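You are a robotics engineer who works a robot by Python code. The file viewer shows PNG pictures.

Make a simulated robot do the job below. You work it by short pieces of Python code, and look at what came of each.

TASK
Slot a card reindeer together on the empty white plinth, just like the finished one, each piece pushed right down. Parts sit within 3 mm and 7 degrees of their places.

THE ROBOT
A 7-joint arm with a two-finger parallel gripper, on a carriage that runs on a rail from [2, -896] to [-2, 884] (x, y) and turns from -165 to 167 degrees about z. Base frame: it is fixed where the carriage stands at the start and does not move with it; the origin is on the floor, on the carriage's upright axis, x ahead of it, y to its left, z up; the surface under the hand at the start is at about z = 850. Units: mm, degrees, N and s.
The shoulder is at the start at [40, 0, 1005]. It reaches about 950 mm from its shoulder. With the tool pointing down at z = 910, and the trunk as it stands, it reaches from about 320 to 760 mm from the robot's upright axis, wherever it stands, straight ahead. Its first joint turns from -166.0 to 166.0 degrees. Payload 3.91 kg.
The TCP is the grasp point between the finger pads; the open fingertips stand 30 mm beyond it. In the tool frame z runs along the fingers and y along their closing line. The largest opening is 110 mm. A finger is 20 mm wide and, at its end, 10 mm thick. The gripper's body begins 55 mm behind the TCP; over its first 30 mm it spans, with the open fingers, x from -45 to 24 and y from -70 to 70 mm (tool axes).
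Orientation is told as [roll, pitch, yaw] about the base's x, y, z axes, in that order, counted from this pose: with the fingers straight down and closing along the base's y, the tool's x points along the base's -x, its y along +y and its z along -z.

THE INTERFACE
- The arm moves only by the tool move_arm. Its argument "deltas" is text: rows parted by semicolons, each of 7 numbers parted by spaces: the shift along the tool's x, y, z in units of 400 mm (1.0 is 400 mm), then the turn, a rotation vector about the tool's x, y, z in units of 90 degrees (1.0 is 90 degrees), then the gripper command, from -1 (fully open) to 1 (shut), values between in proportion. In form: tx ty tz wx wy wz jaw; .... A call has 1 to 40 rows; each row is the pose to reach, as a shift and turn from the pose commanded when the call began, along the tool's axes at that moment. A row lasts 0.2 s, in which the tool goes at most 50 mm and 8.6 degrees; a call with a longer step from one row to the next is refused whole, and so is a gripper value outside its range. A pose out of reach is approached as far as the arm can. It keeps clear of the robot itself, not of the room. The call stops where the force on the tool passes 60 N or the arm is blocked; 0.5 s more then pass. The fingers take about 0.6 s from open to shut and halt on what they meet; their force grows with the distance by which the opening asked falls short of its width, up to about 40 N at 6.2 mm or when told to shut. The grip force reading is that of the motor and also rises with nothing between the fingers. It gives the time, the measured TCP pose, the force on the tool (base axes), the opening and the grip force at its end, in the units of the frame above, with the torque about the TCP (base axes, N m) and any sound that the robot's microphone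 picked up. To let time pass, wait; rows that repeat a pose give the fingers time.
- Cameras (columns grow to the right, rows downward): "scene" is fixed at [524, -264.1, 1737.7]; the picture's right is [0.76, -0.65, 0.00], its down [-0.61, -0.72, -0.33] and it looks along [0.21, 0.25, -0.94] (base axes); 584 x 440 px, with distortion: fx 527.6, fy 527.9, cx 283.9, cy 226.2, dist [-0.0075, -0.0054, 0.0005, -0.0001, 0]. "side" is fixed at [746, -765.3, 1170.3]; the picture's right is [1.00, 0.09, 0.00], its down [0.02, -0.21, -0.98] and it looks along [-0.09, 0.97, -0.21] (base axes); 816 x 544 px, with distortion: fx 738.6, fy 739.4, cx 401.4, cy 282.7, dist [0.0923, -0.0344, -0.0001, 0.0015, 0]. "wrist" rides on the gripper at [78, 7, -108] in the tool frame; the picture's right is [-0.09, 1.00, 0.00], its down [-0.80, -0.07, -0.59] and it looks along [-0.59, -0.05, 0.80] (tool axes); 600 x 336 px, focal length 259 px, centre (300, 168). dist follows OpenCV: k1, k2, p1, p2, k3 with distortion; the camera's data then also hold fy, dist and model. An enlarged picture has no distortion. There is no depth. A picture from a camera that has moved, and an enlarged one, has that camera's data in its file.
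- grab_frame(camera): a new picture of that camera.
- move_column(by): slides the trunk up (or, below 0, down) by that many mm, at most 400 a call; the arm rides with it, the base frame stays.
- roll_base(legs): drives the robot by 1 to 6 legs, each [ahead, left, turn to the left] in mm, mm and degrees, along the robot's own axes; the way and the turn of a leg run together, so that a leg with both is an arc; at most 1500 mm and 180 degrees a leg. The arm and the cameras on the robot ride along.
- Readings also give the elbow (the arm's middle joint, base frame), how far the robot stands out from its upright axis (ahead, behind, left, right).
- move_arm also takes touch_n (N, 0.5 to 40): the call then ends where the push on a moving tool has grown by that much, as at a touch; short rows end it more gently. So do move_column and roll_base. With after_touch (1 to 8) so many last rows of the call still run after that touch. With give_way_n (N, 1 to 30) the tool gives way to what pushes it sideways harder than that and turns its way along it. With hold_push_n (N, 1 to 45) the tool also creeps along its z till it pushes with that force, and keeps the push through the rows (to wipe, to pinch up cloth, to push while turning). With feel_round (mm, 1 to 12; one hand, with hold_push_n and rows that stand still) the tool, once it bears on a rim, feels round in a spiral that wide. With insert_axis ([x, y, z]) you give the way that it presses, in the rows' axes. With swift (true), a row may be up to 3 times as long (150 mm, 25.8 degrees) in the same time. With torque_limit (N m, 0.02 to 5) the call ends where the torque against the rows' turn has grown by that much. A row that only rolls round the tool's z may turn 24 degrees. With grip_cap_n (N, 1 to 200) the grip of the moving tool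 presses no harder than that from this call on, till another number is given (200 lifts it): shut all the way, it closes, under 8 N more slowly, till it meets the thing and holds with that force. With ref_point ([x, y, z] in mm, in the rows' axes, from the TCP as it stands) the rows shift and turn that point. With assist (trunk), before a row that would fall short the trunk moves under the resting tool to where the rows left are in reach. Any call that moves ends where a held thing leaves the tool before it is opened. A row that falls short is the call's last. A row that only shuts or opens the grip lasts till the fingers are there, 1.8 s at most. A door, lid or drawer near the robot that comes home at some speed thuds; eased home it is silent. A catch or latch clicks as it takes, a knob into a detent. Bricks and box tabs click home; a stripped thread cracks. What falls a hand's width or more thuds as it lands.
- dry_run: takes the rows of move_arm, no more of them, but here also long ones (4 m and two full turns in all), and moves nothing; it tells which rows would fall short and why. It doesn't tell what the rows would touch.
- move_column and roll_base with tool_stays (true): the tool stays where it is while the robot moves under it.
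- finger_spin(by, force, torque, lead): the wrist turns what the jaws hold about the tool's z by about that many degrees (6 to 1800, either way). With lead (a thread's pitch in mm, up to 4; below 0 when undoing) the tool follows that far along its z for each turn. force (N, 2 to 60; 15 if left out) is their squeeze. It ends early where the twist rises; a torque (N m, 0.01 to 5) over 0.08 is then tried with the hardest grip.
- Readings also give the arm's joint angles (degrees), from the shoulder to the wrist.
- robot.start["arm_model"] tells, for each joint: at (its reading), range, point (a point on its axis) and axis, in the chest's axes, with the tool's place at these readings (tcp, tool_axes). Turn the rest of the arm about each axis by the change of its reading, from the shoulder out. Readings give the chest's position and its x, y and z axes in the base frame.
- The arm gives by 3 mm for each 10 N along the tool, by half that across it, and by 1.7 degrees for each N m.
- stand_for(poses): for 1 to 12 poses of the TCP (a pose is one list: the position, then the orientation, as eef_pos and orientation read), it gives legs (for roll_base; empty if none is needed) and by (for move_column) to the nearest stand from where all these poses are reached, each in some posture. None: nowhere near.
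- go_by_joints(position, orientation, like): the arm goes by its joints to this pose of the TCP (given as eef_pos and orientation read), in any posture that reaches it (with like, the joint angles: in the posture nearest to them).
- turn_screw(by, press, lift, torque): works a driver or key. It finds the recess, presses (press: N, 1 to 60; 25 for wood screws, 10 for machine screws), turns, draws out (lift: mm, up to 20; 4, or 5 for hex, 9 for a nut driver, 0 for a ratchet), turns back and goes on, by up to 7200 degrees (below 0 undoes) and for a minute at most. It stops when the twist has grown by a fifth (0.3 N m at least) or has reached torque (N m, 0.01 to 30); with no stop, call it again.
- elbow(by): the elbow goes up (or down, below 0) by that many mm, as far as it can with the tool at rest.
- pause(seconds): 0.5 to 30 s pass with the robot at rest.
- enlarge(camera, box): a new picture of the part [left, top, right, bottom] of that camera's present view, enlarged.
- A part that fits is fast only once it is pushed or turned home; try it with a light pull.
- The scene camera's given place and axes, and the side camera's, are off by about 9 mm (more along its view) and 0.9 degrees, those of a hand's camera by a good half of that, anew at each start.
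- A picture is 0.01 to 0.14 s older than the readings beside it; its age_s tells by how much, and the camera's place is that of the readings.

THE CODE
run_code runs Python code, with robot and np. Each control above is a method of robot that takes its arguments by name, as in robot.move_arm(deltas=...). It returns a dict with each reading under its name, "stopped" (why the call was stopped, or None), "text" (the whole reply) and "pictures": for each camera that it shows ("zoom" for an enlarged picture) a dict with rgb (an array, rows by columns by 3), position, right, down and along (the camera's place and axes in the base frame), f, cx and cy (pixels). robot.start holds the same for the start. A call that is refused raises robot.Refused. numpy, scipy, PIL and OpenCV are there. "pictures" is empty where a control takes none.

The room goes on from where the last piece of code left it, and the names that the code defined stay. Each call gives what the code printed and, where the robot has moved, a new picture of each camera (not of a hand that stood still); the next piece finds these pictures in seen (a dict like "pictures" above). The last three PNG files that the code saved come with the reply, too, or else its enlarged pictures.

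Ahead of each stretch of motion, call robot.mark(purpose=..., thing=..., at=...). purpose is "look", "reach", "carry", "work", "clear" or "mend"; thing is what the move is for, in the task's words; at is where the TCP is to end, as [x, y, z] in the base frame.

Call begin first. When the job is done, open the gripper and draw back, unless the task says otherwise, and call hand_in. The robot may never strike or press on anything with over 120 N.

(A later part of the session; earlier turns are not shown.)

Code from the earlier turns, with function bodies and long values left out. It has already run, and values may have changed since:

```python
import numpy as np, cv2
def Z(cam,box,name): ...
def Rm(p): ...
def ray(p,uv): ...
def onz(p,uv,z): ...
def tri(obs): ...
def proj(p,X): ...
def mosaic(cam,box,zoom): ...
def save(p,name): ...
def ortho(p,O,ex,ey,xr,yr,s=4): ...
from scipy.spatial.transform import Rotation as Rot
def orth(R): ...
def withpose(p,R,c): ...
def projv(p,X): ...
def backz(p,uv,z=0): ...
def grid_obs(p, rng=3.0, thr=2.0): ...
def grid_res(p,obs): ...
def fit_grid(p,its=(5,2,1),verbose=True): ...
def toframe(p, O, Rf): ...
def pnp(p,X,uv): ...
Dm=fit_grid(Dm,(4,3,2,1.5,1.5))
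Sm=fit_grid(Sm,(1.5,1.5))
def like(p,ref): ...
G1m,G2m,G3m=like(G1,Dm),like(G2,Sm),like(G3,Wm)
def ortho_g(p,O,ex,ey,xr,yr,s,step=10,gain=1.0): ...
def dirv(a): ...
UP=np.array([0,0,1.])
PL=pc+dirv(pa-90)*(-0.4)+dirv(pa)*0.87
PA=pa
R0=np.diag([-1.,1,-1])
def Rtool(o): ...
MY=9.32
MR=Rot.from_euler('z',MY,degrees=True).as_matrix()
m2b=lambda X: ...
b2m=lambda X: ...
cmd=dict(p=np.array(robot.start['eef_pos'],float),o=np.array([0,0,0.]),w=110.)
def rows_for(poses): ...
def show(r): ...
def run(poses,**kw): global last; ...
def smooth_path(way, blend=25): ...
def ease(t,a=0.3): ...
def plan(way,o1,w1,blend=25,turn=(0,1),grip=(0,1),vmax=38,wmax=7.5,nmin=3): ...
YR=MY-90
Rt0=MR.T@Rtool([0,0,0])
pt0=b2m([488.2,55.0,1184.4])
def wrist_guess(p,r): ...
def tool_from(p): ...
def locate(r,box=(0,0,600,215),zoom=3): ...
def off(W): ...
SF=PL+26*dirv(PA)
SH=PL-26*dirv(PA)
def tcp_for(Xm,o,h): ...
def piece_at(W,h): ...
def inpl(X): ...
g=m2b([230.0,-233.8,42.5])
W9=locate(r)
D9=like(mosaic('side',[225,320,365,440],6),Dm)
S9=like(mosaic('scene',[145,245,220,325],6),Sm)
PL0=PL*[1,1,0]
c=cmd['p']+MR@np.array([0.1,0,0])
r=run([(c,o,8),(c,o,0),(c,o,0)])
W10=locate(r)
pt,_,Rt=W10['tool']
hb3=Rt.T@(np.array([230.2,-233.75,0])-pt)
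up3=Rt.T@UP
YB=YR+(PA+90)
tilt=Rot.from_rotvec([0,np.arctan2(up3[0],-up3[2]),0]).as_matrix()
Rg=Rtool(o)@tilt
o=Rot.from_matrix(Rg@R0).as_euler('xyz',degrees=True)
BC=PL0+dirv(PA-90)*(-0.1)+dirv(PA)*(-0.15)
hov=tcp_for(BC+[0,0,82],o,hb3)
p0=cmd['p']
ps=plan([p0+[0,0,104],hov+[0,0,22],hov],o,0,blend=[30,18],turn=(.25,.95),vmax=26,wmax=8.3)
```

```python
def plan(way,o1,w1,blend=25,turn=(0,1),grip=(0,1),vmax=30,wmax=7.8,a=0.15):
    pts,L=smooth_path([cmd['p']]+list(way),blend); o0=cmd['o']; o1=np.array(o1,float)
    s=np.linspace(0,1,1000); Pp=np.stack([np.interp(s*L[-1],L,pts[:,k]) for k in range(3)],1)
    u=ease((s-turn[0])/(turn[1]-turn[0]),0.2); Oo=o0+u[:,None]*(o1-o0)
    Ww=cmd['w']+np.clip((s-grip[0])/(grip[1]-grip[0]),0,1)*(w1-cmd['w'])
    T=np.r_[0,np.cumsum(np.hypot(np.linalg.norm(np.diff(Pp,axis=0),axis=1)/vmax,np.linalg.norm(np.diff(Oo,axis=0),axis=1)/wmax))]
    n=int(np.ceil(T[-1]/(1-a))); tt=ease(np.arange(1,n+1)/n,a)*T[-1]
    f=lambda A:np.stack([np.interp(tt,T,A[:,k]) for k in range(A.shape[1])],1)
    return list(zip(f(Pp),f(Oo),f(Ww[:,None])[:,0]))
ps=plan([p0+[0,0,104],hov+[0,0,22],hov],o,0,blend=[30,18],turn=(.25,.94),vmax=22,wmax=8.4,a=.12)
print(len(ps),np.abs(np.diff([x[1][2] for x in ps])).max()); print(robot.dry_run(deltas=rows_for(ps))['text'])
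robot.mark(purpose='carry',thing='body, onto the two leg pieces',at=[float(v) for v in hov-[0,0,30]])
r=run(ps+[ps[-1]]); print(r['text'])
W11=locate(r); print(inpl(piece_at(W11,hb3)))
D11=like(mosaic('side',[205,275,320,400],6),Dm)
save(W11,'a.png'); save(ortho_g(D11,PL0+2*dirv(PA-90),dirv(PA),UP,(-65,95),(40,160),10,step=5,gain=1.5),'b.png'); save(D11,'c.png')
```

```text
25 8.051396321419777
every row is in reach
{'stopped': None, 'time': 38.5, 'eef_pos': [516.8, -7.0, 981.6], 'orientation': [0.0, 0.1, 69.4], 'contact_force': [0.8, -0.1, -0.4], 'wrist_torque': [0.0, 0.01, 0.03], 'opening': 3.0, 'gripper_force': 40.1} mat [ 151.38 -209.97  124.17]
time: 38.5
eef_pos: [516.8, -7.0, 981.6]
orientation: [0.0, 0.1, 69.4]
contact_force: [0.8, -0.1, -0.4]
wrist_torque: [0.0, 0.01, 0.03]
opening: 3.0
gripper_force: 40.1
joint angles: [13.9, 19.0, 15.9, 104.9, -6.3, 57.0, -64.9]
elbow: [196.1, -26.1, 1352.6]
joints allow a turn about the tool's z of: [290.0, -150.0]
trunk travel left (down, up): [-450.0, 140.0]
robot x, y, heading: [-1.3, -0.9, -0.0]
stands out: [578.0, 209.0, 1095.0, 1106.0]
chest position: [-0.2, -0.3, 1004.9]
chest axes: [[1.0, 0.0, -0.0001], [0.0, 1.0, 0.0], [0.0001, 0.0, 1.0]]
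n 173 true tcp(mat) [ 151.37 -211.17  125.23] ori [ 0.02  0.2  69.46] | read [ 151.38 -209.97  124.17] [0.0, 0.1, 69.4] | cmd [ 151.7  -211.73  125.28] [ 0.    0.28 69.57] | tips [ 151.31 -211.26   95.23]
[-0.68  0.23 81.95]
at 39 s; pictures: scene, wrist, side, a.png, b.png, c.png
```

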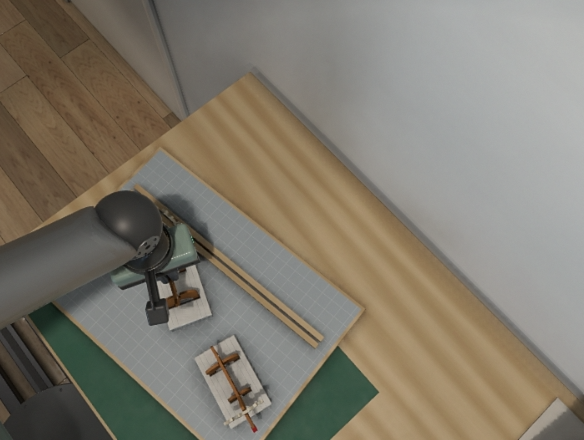

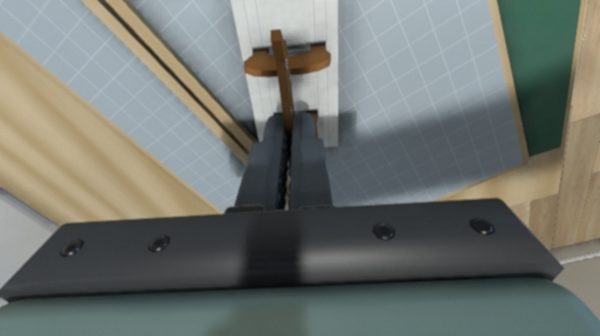

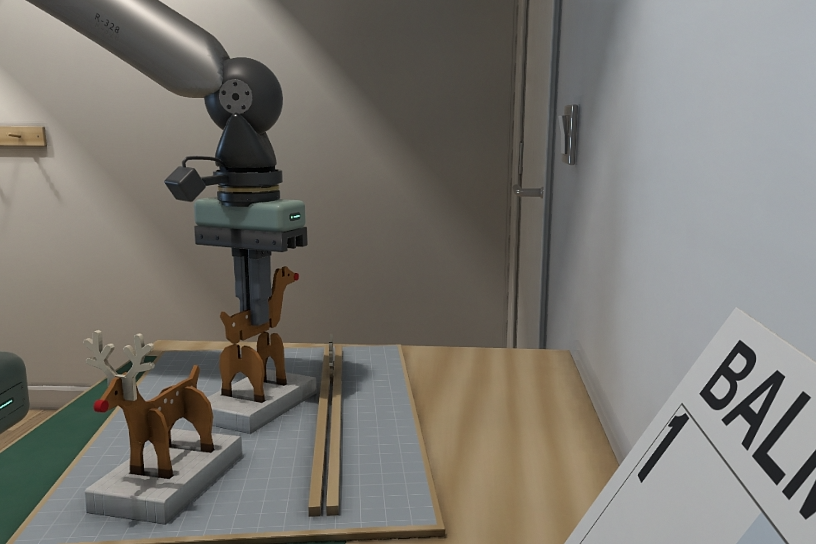

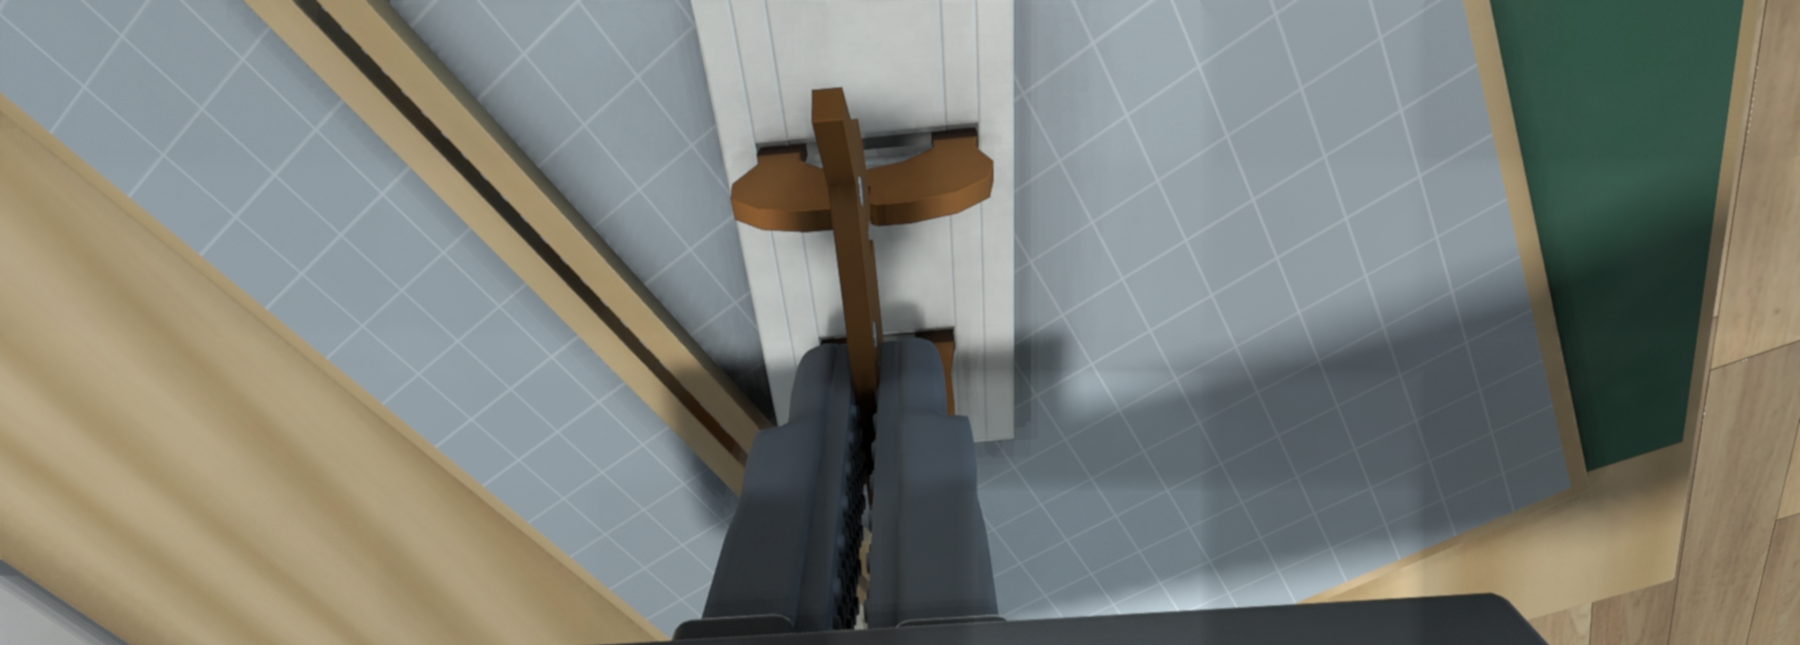

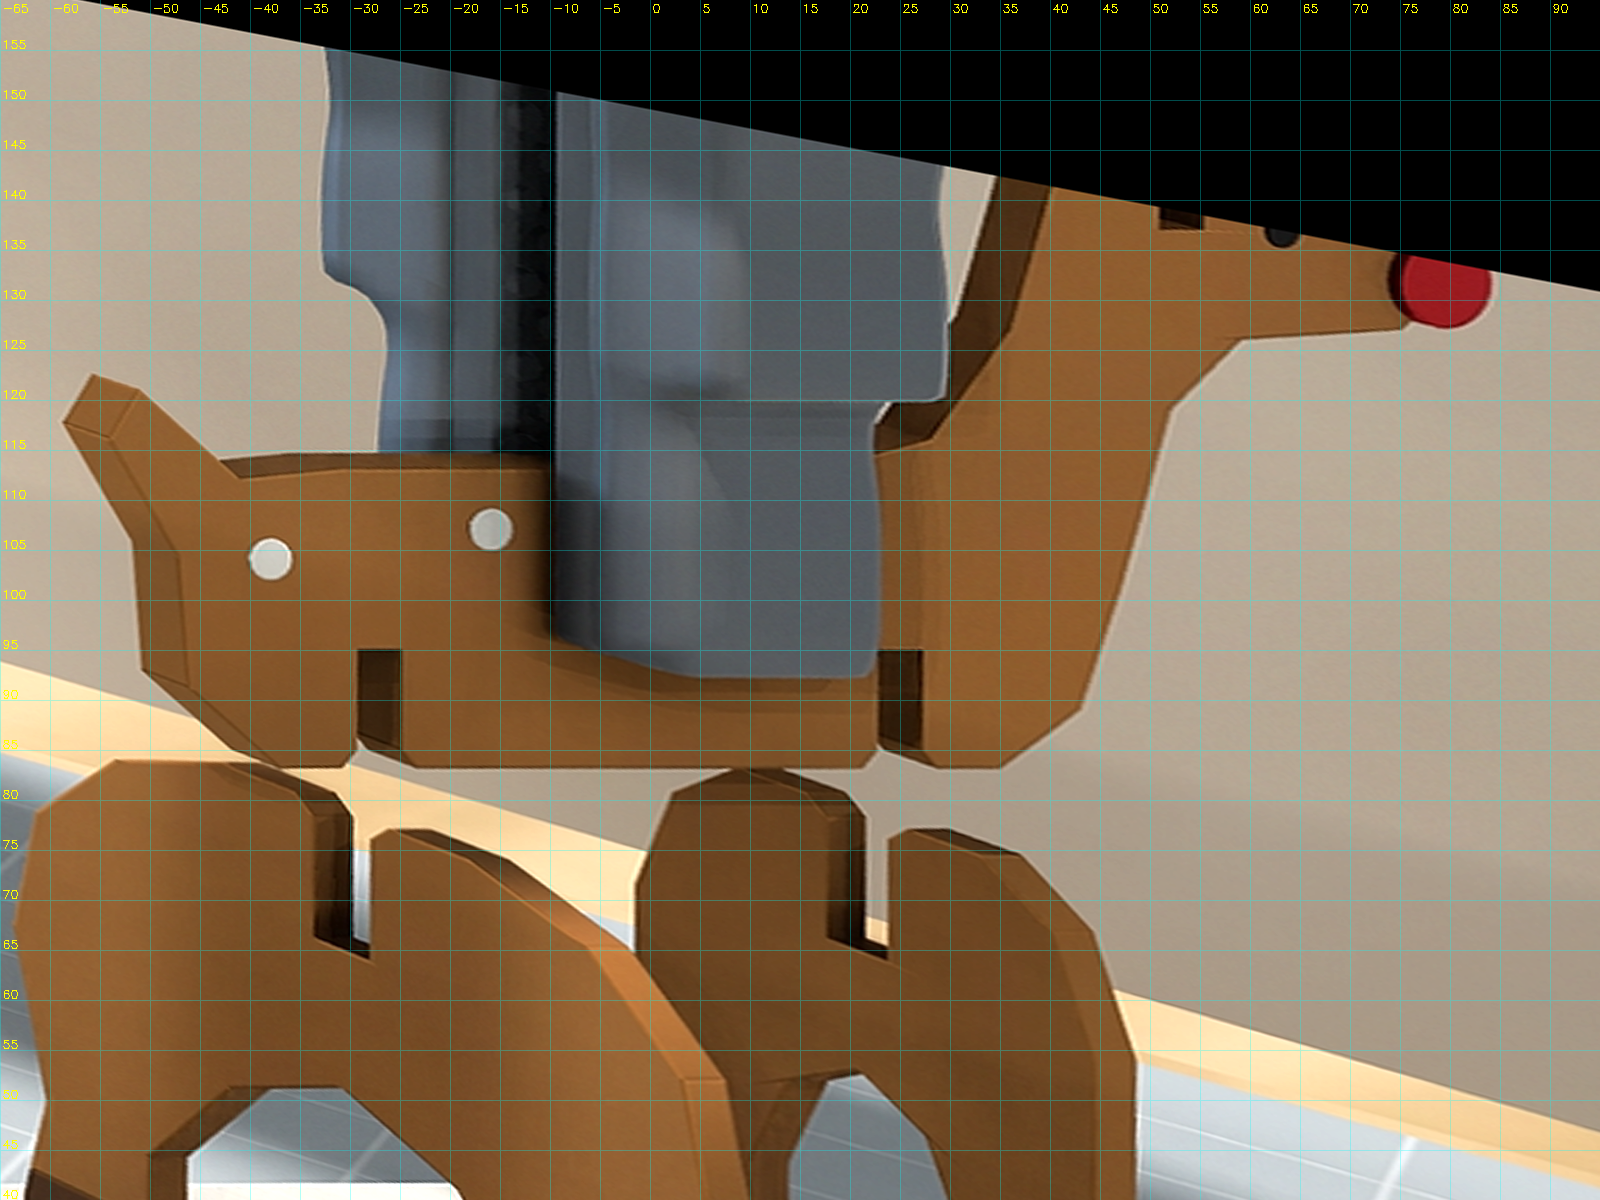

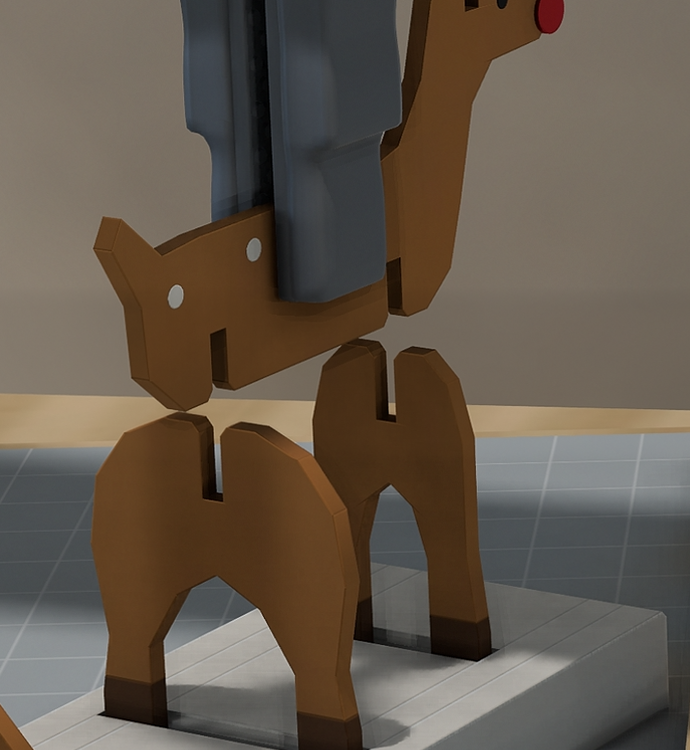

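```python
W11z=like(mosaic('wrist',[230,15,340,140],6),W11)
S11=like(mosaic('scene',[150,260,215,325],6),Sm)
save(np.hstack([ortho_g(p,PL0+[0,0,z],dirv(PA-90),dirv(PA),(-15,15),(-60,5),14,step=5,gain=1.6) for p,z in ((W11z,112.9),(W11z,78),(S11,112.9),(S11,78))]),'a.png')
```

```text
at 39 s; pictures: a.png
```

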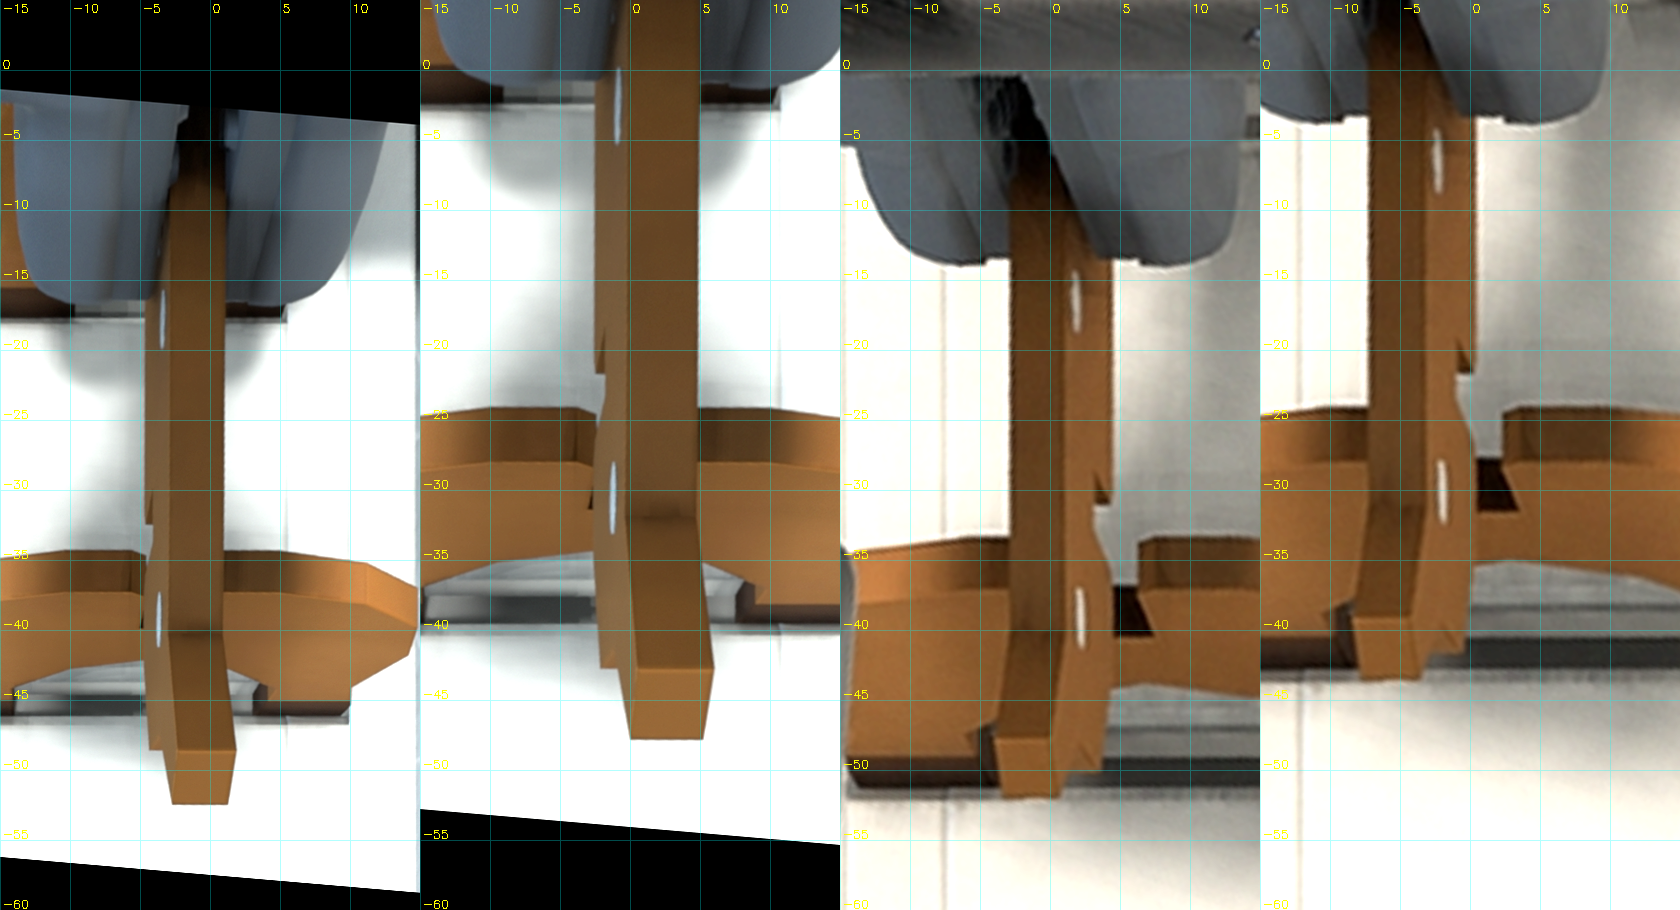

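```python
c=cmd['p']+MR@(dirv(PA-90)*0.8+dirv(PA)*(-0.35)); o=cmd['o']+[0,0.05,0.05]
robot.mark(purpose='work',thing='body, pushed down into the slots of the legs',at=[float(v) for v in c-[0,0,30.75]])
ps=[(c-[0,0,d],o,0) for d in (1.5,4,7,10.5,14,17.5,20.5,23.5,26.5,29.5,32,34,34)]
r=run(ps,touch_n=16)
W12=locate(r); print(inpl(piece_at(W12,hb3)))
D12=like(mosaic('side',[205,280,320,400],6),Dm)
save(ortho_g(D12,PL0+2*dirv(PA-90),dirv(PA),UP,(-65,95),(20,130),10,step=5,gain=1.5),'b.png'); save(D12,'c.png')
```

```text
{'stopped': None, 'time': 41.3, 'eef_pos': [518.5, -7.1, 952.2], 'orientation': [0.0, 0.1, 69.3], 'contact_force': [-0.2, 0.1, 7.0], 'wrist_torque': [-0.01, 0.03, 0.01], 'opening': 3.0, 'gripper_force': 40.1} mat [ 153.04 -210.35   94.77]
n 158 true tcp(mat) [ 152.37 -211.73   95.09] ori [ 0.03  0.23 69.41] | read [ 153.04 -210.35   94.77] [0.0, 0.1, 69.3] | cmd [ 152.22 -212.43   91.28] [ 0.    0.33 69.62] | tips [ 152.29 -211.83   65.09]
[ 0.46  0.22 51.81]
at 41 s; pictures: scene, wrist, side, b.png, c.png
```

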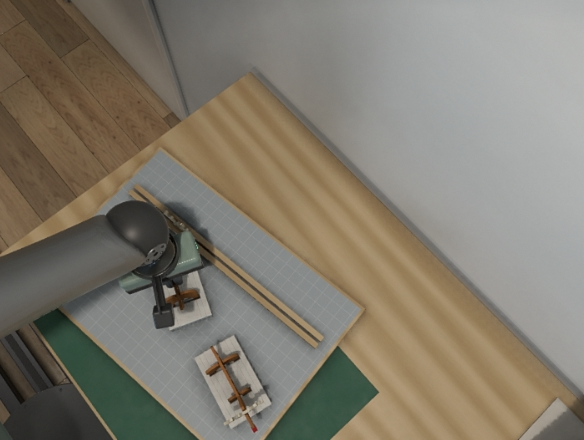

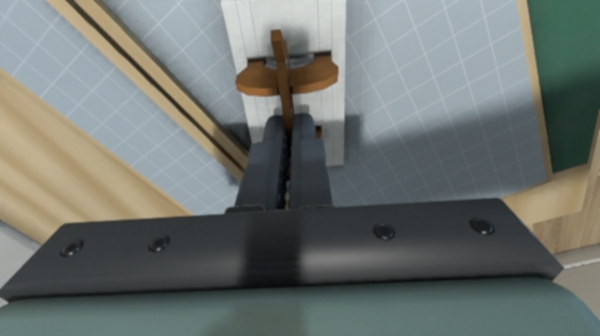

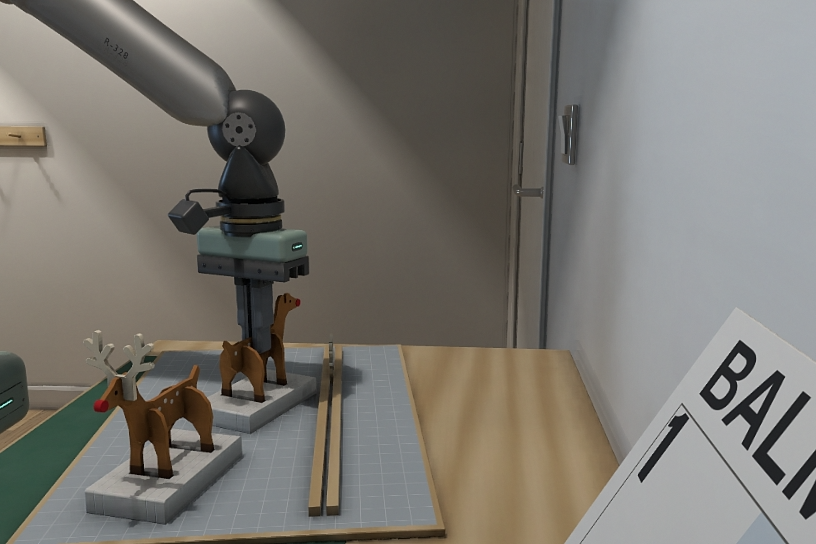

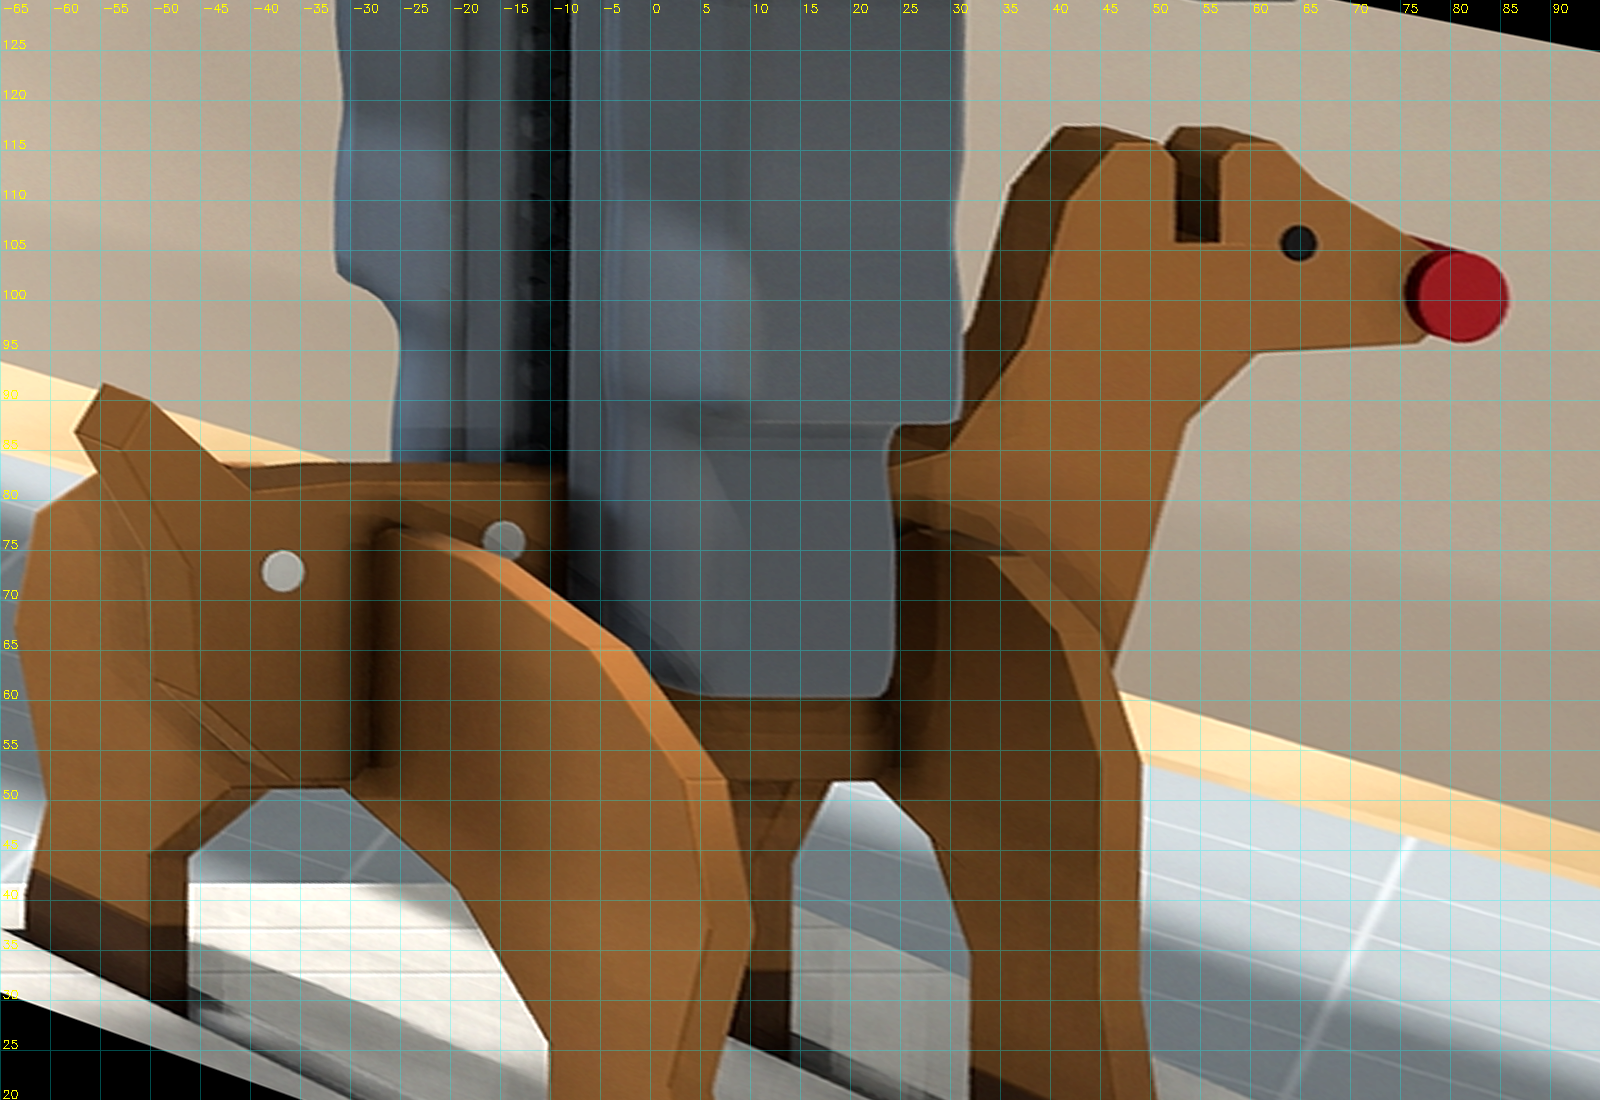

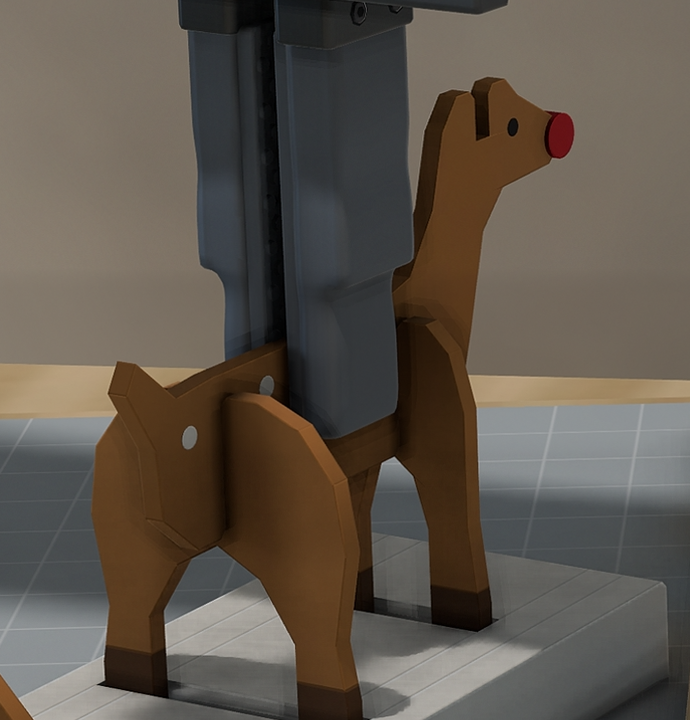

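```python
Gb=like(mosaic('side',[165,140,330,300],4),Dm)
pt,_,Rt=W12['tool']
a=ortho_g(Gb,pt+Rt[:,0]*24,-Rt[:,1],-Rt[:,2],(-80,80),(20,130),5.5,gain=1.8)
b=ortho_g(G1m,pt0-Rt0[:,1]*56,-Rt0[:,0],UP,(-60,60),(20,130),5.5,gain=1.8)
save(np.hstack([a,b]),'a.png')
for y,z in [(47,116),(63,116),(66.5,112),(75,107),(81,105.5),(85.5,101)]: print(PL0+dirv(PA)*y+[0,0,z])
```

```text
[ 174.64 -171.8   116.  ]
[ 182.58 -157.91  116.  ]
[ 184.32 -154.87  112.  ]
[ 188.54 -147.5   107.  ]
[ 191.51 -142.29  105.5 ]
[ 193.75 -138.38  101.  ]
at 41 s; pictures: a.png
```

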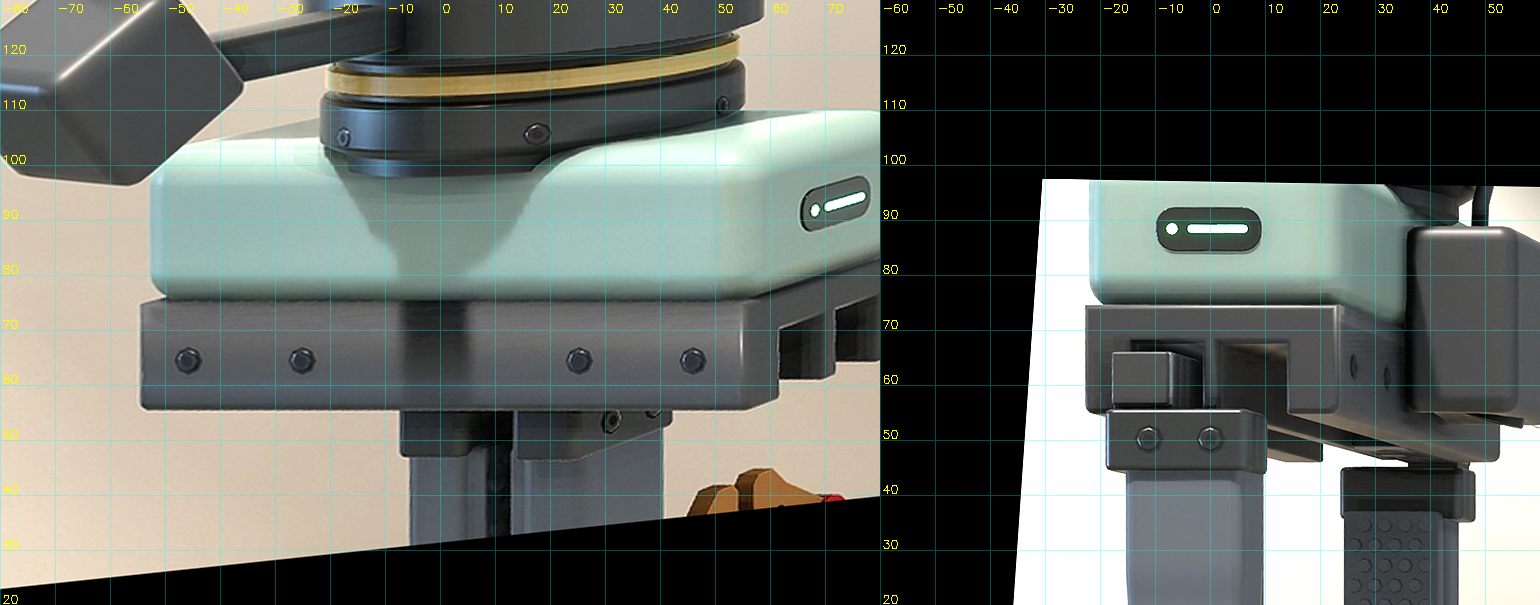

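```python
p0=cmd['p']+[0,0,3]; o=cmd['o'].copy()
robot.mark(purpose='clear',thing='body',at=[float(v) for v in p0+[0,0,70]])
r=run([(p0,o,8),(p0,o,20)])
g=m2b([230.0,-118.3,58])
robot.mark(purpose='reach',thing='antlers of the card reindeer',at=[float(v) for v in g])
ps=plan([p0+[0,0,82],g+[0,0,118],g],[0,0,MY+90],16,blend=[28,34],turn=(.2,.65),grip=(.6,.8),vmax=26,a=.25)
print(len(ps))
for p_,o_,w_ in ps: print(b2m(p_)-[0,0,30],o_)
print(robot.dry_run(deltas=rows_for(ps))['text'])
r=run(ps); print(r['text'])
W13=locate(r)
D13=like(mosaic('side',[225,265,375,400],6),Dm)
save(W13,'a.png'); save(ortho_g(D13,[0,-128.3,0],[1,0,0],UP,(195,265),(0,120),8,step=5,gain=1.5),'b.png'); save(D13,'c.png')
```

```text
{'stopped': None, 'time': 42.0, 'eef_pos': [518.7, -8.2, 950.7], 'orientation': [0.0, 0.1, 69.4], 'contact_force': [-0.1, 0.1, 0.4], 'wrist_torque': [0.0, 0.03, -0.02], 'opening': 20.1, 'gripper_force': 0.0} mat [ 153.06 -211.47   93.27]
18
[ 152.22 -212.43   67.03] [ 0.    0.33 69.62]
[ 152.22 -212.43   75.29] [ 0.    0.33 69.62]
[ 152.22 -212.43   89.06] [ 0.    0.33 69.62]
[ 152.22 -212.43  108.34] [ 0.    0.33 69.62]
[ 153.69 -210.65  132.04] [ 0.    0.33 69.97]
[ 163.33 -198.99  144.99] [ 0.    0.28 73.91]
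[ 174.88 -185.01  146.2 ] [ 0.    0.23 78.95]
[ 186.49 -170.96  146.16] [ 0.    0.17 83.99]
[ 198.1  -156.9   146.11] [ 0.    0.11 89.02]
[ 209.72 -142.85  146.03] [ 0.    0.06 94.06]
[ 221.74 -128.3   141.06] [ 0.    0.01 98.48]
[ 229.57 -118.82  120.9 ] [ 0.    0.   99.32]
[ 230.   -118.3    96.15] [ 0.    0.   99.32]
[ 230.   -118.3    72.06] [ 0.    0.   99.32]
[ 230.   -118.3    52.78] [ 0.    0.   99.32]
[ 230.   -118.3    39.01] [ 0.    0.   99.32]
[ 230.   -118.3    30.75] [ 0.    0.   99.32]
[ 230.  -118.3   28. ] [ 0.    0.   99.32]
every row is in reach
{'stopped': None, 'time': 46.0, 'eef_pos': [581.1, 97.8, 914.3], 'orientation': [0.0, -0.1, 99.2], 'contact_force': [-0.4, -0.1, 0.5], 'wrist_torque': [0.01, -0.03, 0.01], 'opening': 16.2, 'gripper_force': 0.1} mat [ 231.81 -116.97   56.87]
time: 46.0
eef_pos: [581.1, 97.8, 914.3]
orientation: [0.0, -0.1, 99.2]
contact_force: [-0.4, -0.1, 0.5]
wrist_torque: [0.01, -0.03, 0.01]
opening: 16.2
gripper_force: 0.1
joint angles: [6.3, 34.7, 23.1, 93.8, -15.9, 54.8, -77.0]
elbow: [285.1, -13.1, 1297.7]
joints allow a turn about the tool's z of: [300.0, -130.0]
trunk travel left (down, up): [-450.0, 140.0]
robot x, y, heading: [-1.3, -0.9, -0.0]
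stands out: [640.0, 209.0, 1095.0, 1106.0]
chest position: [-0.2, -0.3, 1004.9]
chest axes: [[1.0, 0.0, 0.0], [0.0, 1.0, 0.0], [0.0, 0.0, 1.0]]
n 56 true tcp(mat) [ 230.91 -118.17   57.75] ori [-0.05  0.01 99.19] | read [ 231.81 -116.97   56.87] [0.0, -0.1, 99.2] | cmd [ 230.  -118.3   58. ] [ 0.    0.   99.32] | tips [ 230.94 -118.17   27.75]
at 46 s; pictures: scene, wrist, side, a.png, b.png, c.png
```

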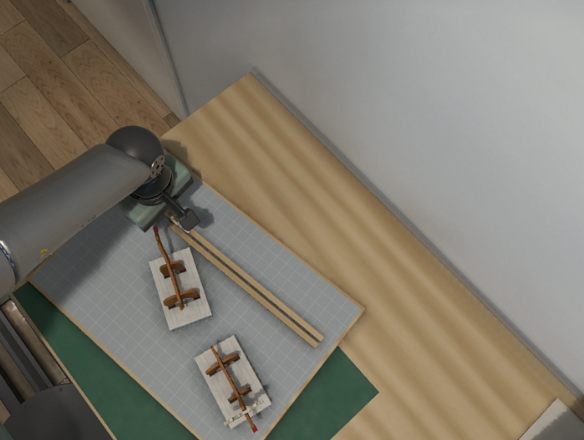

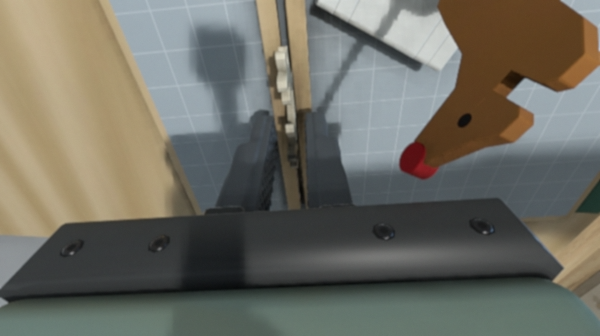

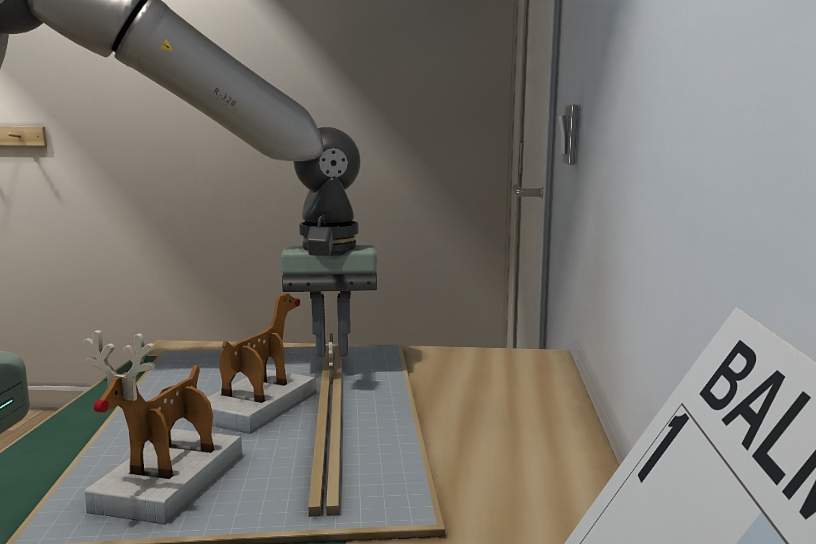

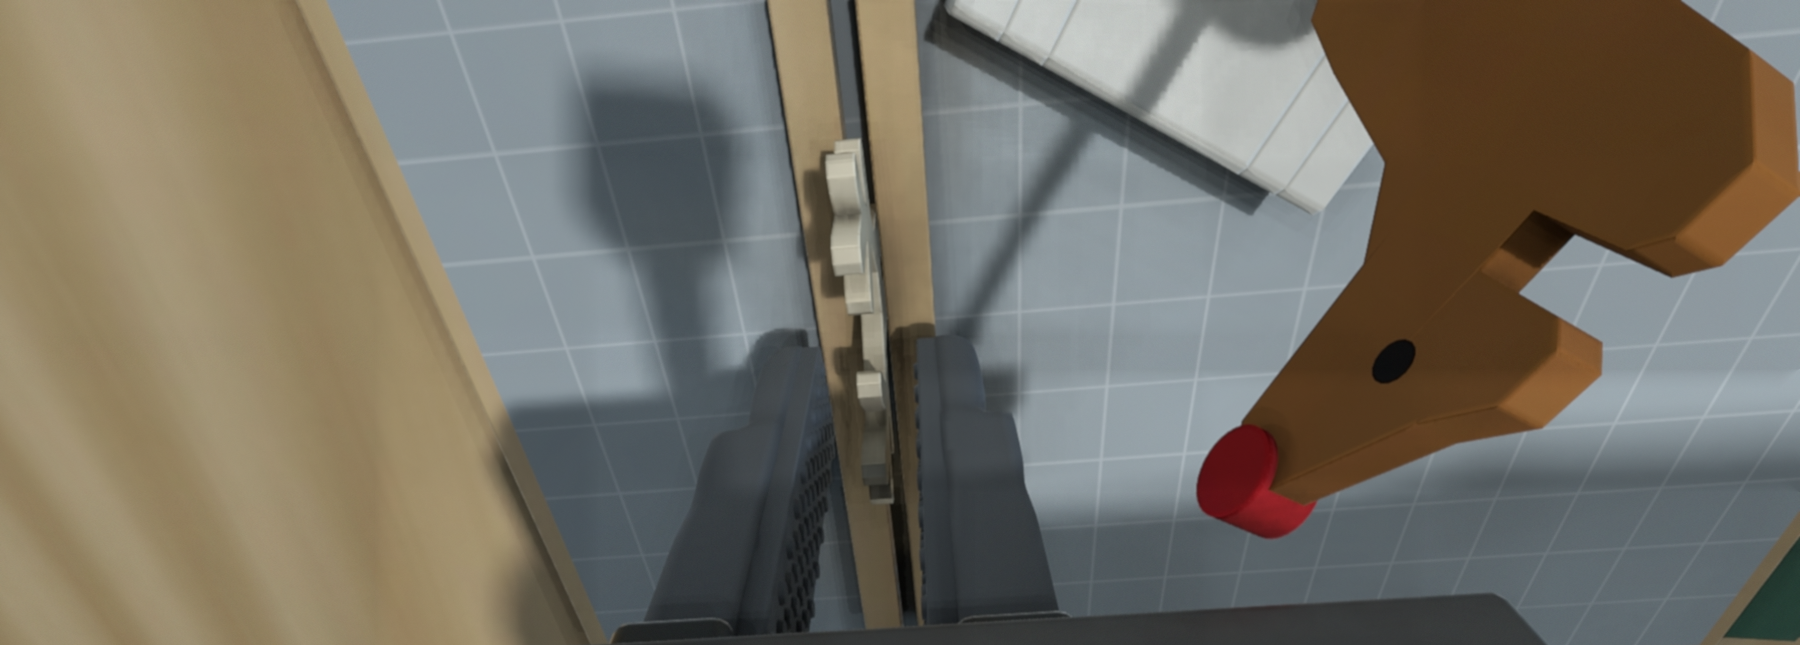

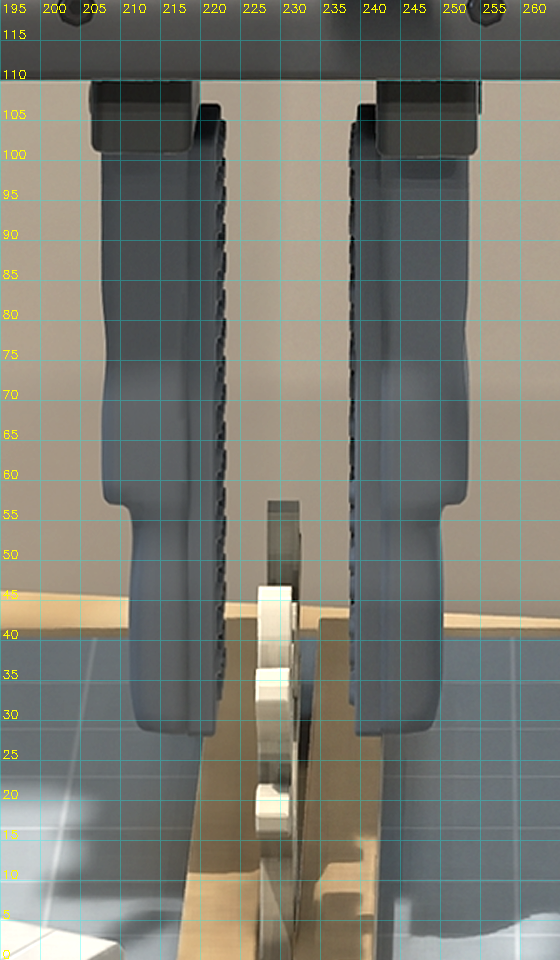

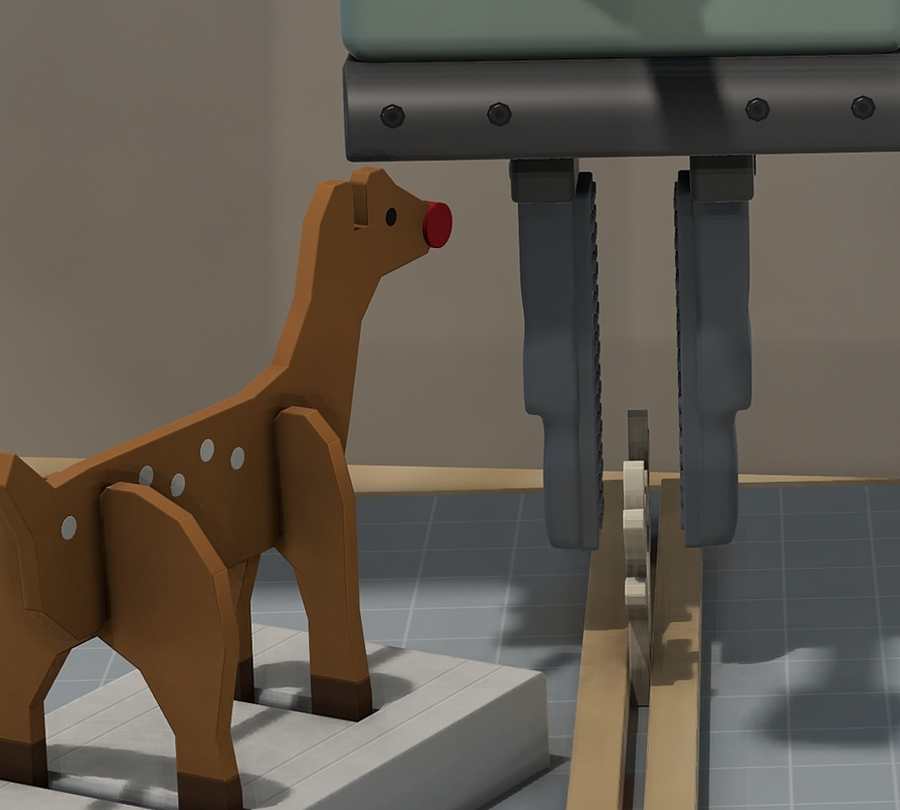

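```python
c=cmd['p']-MR@np.array([0.6,0,0]); o=cmd['o'].copy()
r=run([(c,o,8),(c,o,0),(c,o,0)])
W14=locate(r)
pt,_,Rt=W14['tool']; hb4=Rt.T@(np.array([230.2,-133.8,0])-pt); up4=Rt.T@UP; print(hb4, up4); hb4[1]=0
S14=like(mosaic('scene',[140,215,205,285],6),Sm)
save(np.hstack([ortho_g(p,PL0+[0,0,z],dirv(PA-90),dirv(PA),(-15,15),(30,90),14,step=5,gain=1.5) for p,z in ((S14,116),(W14,116),(D13,116))]),'a.png')
save(np.hstack([ortho_g(p,PL0+2*dirv(PA-90),dirv(PA),UP,(30,90),(80,130),14,step=5,gain=1.5) for p in (W14,D13)]),'b.png'); save(W14,'c.png')
```

```text
{'stopped': None, 'time': 47.0, 'eef_pos': [580.0, 98.4, 915.4], 'orientation': [0.0, -0.1, 99.2], 'contact_force': [0.5, -0.3, -0.5], 'wrist_torque': [-0.02, 0.0, -0.03], 'opening': 3.9, 'gripper_force': 40.1} mat [ 230.82 -116.2    57.97]
n 66 true tcp(mat) [ 230.24 -117.65   57.07] ori [-0.05  0.02 99.19] | read [ 230.82 -116.2    57.97] [0.0, -0.1, 99.2] | cmd [ 229.4 -118.3   58. ] [ 0.    0.   99.32] | tips [ 230.26 -117.66   27.07]
[16.14  0.05 57.08] [ 0. -0. -1.]
at 47 s; pictures: scene, wrist, side, a.png, b.png, c.png
```

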